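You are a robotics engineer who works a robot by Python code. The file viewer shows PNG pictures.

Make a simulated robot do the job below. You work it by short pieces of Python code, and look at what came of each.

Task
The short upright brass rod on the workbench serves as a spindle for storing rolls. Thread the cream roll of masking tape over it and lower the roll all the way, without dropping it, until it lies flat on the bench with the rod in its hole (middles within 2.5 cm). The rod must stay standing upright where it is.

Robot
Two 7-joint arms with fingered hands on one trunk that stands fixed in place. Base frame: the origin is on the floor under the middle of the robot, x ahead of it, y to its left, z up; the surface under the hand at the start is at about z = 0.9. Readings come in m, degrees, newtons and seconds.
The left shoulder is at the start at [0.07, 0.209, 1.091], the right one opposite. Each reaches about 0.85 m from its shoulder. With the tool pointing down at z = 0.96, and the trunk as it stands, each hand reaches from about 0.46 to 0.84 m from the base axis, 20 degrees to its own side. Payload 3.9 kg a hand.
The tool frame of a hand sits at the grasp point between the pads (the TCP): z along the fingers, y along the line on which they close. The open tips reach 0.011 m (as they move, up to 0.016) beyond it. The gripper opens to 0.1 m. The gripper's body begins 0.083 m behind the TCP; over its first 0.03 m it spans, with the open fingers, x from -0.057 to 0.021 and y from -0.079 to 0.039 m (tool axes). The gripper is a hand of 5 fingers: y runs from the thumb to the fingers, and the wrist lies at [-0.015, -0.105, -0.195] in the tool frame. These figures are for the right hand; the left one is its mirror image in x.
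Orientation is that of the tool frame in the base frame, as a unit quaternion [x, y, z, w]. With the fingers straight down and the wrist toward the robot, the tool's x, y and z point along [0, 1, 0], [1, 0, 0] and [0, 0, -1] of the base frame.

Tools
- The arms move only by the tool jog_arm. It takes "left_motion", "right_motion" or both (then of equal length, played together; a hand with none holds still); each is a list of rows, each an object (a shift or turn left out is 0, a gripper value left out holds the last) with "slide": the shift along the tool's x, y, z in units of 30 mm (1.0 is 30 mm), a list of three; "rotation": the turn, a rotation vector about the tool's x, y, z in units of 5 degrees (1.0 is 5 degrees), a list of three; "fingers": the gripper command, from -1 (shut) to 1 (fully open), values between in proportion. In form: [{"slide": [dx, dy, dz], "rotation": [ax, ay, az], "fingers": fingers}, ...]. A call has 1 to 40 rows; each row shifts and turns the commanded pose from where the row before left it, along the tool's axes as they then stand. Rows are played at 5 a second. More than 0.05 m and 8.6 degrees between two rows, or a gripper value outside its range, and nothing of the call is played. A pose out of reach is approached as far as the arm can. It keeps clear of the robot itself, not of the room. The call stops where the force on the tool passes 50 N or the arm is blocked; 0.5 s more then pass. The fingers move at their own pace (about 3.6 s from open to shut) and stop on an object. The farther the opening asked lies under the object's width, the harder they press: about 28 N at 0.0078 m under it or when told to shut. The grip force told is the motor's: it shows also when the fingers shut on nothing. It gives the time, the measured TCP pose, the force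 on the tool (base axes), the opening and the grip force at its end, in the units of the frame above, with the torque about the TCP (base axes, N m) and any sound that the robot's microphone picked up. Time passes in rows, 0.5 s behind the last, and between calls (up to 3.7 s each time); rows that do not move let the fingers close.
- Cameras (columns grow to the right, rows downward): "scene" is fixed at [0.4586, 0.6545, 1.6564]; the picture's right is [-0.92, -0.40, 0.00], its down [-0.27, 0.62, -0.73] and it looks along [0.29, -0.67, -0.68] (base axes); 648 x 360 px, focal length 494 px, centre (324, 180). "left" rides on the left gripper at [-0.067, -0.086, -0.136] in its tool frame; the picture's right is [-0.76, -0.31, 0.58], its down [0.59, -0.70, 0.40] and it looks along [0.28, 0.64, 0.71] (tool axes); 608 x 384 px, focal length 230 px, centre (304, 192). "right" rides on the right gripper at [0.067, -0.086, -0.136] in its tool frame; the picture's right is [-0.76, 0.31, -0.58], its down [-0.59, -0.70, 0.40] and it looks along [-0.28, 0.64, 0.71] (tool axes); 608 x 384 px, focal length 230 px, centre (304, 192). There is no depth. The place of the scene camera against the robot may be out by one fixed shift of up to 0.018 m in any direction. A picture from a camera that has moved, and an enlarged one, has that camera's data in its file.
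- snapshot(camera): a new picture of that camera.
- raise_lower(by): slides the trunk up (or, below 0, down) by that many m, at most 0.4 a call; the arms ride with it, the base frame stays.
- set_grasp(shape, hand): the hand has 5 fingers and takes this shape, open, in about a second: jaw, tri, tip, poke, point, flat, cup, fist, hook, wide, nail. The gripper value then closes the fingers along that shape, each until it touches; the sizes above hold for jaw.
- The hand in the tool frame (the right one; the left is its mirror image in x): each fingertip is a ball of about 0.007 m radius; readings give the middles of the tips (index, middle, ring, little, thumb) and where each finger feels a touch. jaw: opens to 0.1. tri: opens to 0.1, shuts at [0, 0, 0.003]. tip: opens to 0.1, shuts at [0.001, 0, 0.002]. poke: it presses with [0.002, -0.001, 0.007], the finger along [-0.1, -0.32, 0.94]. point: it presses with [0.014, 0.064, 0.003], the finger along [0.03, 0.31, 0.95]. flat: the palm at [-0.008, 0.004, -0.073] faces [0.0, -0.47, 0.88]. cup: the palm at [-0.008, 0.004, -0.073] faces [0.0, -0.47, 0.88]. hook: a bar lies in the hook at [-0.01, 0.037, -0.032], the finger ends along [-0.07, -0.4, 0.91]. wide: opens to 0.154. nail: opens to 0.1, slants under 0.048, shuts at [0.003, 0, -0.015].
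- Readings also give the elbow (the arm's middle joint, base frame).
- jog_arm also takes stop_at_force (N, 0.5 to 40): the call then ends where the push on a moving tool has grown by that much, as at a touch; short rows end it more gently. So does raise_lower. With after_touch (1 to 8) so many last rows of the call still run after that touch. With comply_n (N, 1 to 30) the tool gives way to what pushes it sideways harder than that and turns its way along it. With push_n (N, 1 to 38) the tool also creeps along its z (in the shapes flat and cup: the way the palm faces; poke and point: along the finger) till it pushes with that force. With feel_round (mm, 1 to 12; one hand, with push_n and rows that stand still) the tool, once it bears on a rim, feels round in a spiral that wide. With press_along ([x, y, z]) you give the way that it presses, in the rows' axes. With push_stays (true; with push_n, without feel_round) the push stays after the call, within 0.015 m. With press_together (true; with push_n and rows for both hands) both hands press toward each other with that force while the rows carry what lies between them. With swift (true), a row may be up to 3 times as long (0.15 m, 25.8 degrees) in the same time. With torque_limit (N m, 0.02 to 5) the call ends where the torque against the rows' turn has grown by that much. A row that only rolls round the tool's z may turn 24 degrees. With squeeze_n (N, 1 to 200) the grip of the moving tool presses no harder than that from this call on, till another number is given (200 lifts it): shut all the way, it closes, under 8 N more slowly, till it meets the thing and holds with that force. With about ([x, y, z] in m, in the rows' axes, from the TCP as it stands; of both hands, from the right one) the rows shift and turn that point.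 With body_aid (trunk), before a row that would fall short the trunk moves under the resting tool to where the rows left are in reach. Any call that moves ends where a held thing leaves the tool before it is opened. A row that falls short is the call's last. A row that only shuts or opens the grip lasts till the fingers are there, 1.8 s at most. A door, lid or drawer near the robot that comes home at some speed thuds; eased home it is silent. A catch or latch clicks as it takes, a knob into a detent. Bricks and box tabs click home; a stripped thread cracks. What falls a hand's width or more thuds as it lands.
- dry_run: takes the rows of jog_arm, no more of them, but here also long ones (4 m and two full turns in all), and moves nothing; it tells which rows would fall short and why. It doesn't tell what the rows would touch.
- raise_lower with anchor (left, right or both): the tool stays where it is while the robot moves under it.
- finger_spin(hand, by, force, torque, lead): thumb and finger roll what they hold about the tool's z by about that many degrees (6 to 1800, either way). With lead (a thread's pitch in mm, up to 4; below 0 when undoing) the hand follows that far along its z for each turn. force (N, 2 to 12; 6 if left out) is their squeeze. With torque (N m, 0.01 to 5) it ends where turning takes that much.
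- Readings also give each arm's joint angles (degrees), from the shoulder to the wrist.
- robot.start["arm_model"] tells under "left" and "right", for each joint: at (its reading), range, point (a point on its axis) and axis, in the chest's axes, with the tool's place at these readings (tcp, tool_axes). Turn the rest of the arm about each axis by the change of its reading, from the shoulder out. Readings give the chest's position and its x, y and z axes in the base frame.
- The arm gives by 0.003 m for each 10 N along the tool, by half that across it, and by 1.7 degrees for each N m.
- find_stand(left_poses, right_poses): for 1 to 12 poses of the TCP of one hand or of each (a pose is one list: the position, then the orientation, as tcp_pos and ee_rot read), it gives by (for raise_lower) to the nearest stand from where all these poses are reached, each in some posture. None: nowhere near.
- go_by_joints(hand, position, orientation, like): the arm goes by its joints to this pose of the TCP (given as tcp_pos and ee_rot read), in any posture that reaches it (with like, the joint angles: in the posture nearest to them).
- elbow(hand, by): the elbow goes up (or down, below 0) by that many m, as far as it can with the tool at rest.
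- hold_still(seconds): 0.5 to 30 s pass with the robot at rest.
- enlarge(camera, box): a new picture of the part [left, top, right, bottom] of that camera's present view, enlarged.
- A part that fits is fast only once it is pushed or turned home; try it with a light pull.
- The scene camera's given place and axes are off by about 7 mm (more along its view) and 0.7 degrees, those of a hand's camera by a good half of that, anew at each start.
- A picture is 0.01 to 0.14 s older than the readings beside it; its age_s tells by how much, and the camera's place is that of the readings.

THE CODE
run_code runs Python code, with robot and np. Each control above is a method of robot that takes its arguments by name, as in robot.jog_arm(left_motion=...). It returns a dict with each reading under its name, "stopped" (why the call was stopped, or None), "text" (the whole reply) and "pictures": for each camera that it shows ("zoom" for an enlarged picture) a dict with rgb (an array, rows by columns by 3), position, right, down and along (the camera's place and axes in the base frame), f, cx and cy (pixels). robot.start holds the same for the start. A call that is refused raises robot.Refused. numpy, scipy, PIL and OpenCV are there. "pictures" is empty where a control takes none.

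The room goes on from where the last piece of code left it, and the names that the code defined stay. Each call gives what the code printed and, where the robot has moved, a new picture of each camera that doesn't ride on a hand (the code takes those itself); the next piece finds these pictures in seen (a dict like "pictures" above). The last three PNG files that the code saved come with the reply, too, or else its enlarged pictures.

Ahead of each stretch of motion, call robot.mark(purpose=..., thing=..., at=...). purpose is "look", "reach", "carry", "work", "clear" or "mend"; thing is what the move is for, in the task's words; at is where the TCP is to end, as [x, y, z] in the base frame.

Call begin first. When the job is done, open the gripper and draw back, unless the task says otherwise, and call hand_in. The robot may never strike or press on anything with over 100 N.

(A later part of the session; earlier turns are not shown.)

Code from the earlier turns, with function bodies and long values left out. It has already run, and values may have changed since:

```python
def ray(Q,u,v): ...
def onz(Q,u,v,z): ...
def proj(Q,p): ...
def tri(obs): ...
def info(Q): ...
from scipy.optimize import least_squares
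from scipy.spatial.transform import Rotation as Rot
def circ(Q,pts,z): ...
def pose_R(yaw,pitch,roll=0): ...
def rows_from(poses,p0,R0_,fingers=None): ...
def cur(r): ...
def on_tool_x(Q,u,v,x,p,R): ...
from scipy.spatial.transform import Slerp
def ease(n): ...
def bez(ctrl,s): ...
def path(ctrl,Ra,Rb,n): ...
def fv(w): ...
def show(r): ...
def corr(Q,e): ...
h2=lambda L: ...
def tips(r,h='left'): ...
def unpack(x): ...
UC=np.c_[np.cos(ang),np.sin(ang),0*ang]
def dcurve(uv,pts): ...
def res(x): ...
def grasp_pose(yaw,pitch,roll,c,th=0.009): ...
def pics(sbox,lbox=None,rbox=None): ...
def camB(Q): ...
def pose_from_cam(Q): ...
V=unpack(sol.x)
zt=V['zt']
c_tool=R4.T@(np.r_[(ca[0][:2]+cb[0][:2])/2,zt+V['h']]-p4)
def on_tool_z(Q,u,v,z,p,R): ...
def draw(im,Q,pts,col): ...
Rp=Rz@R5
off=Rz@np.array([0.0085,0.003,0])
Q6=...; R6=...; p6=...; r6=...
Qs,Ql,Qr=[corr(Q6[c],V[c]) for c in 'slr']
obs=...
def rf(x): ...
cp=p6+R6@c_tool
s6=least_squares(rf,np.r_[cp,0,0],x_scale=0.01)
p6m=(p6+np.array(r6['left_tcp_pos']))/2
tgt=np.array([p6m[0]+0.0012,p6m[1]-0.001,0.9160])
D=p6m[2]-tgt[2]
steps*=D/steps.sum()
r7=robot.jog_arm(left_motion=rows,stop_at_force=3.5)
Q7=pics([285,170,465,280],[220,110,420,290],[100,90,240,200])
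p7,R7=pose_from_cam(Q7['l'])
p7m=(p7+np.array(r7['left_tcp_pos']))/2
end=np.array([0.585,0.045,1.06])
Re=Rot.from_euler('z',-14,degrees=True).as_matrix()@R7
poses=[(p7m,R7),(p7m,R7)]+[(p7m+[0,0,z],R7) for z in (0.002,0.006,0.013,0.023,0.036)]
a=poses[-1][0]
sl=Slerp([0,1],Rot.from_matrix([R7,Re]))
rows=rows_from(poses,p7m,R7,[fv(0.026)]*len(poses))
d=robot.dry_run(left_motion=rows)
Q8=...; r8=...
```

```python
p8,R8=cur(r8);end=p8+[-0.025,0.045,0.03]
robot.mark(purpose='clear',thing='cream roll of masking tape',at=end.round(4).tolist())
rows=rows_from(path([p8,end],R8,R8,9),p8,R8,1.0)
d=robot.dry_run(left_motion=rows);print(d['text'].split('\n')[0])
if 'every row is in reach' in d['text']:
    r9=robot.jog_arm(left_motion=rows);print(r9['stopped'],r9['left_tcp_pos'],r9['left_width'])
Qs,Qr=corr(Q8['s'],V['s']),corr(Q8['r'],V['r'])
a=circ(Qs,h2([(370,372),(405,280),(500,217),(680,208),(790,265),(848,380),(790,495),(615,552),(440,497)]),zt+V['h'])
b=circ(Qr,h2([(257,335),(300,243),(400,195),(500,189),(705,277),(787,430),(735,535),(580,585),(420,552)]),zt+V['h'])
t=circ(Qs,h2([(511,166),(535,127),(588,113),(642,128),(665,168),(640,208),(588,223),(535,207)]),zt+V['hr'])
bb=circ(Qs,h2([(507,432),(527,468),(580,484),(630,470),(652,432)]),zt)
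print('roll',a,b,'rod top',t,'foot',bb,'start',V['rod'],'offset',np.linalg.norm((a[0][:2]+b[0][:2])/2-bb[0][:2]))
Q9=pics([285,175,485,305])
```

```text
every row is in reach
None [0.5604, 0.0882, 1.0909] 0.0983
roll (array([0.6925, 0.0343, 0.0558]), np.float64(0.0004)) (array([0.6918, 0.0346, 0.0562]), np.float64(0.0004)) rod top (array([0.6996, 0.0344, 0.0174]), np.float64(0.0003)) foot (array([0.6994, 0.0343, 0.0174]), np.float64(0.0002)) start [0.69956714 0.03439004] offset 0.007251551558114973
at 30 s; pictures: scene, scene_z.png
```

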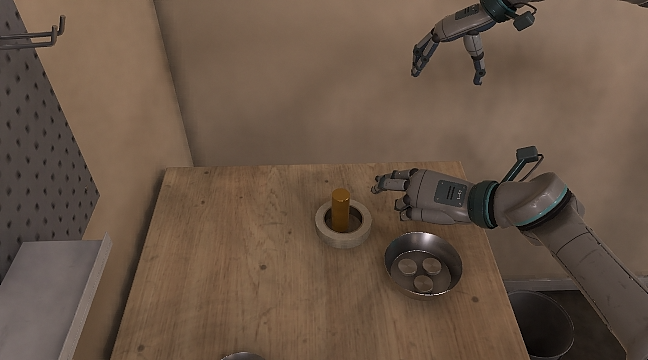

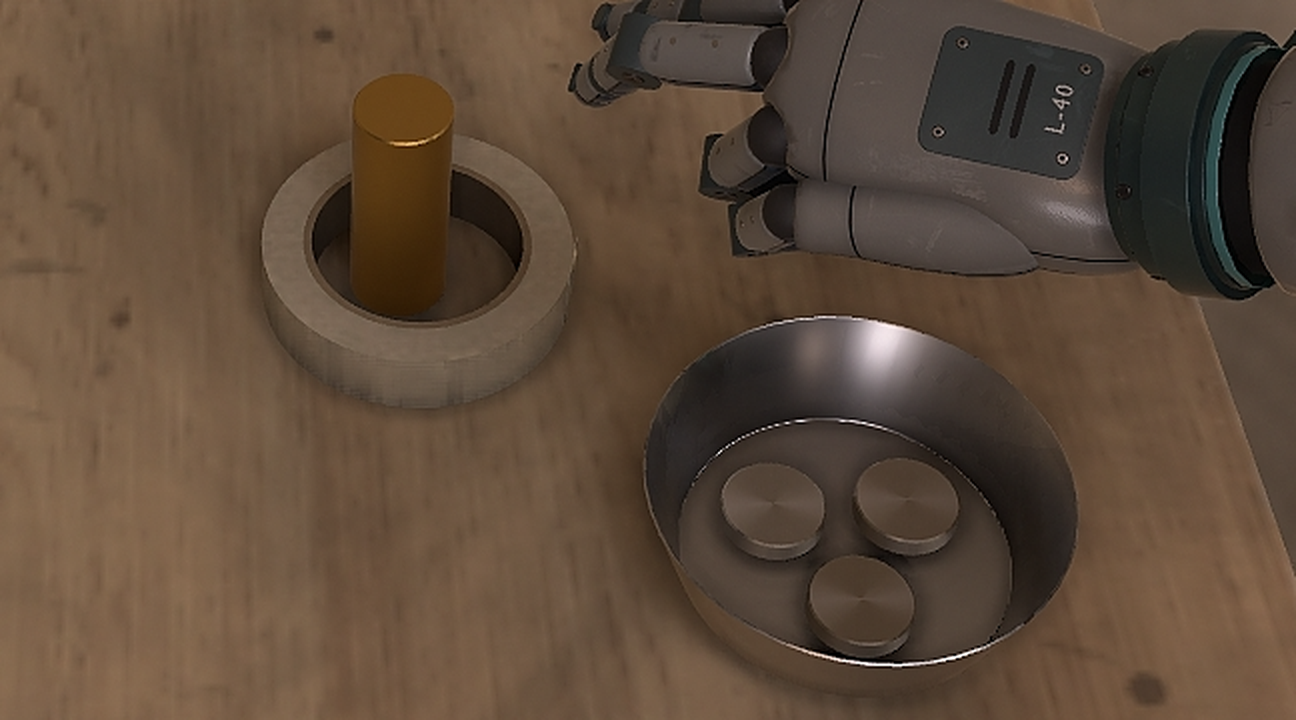

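Request:
hand_in()

```text
Handed in.
```

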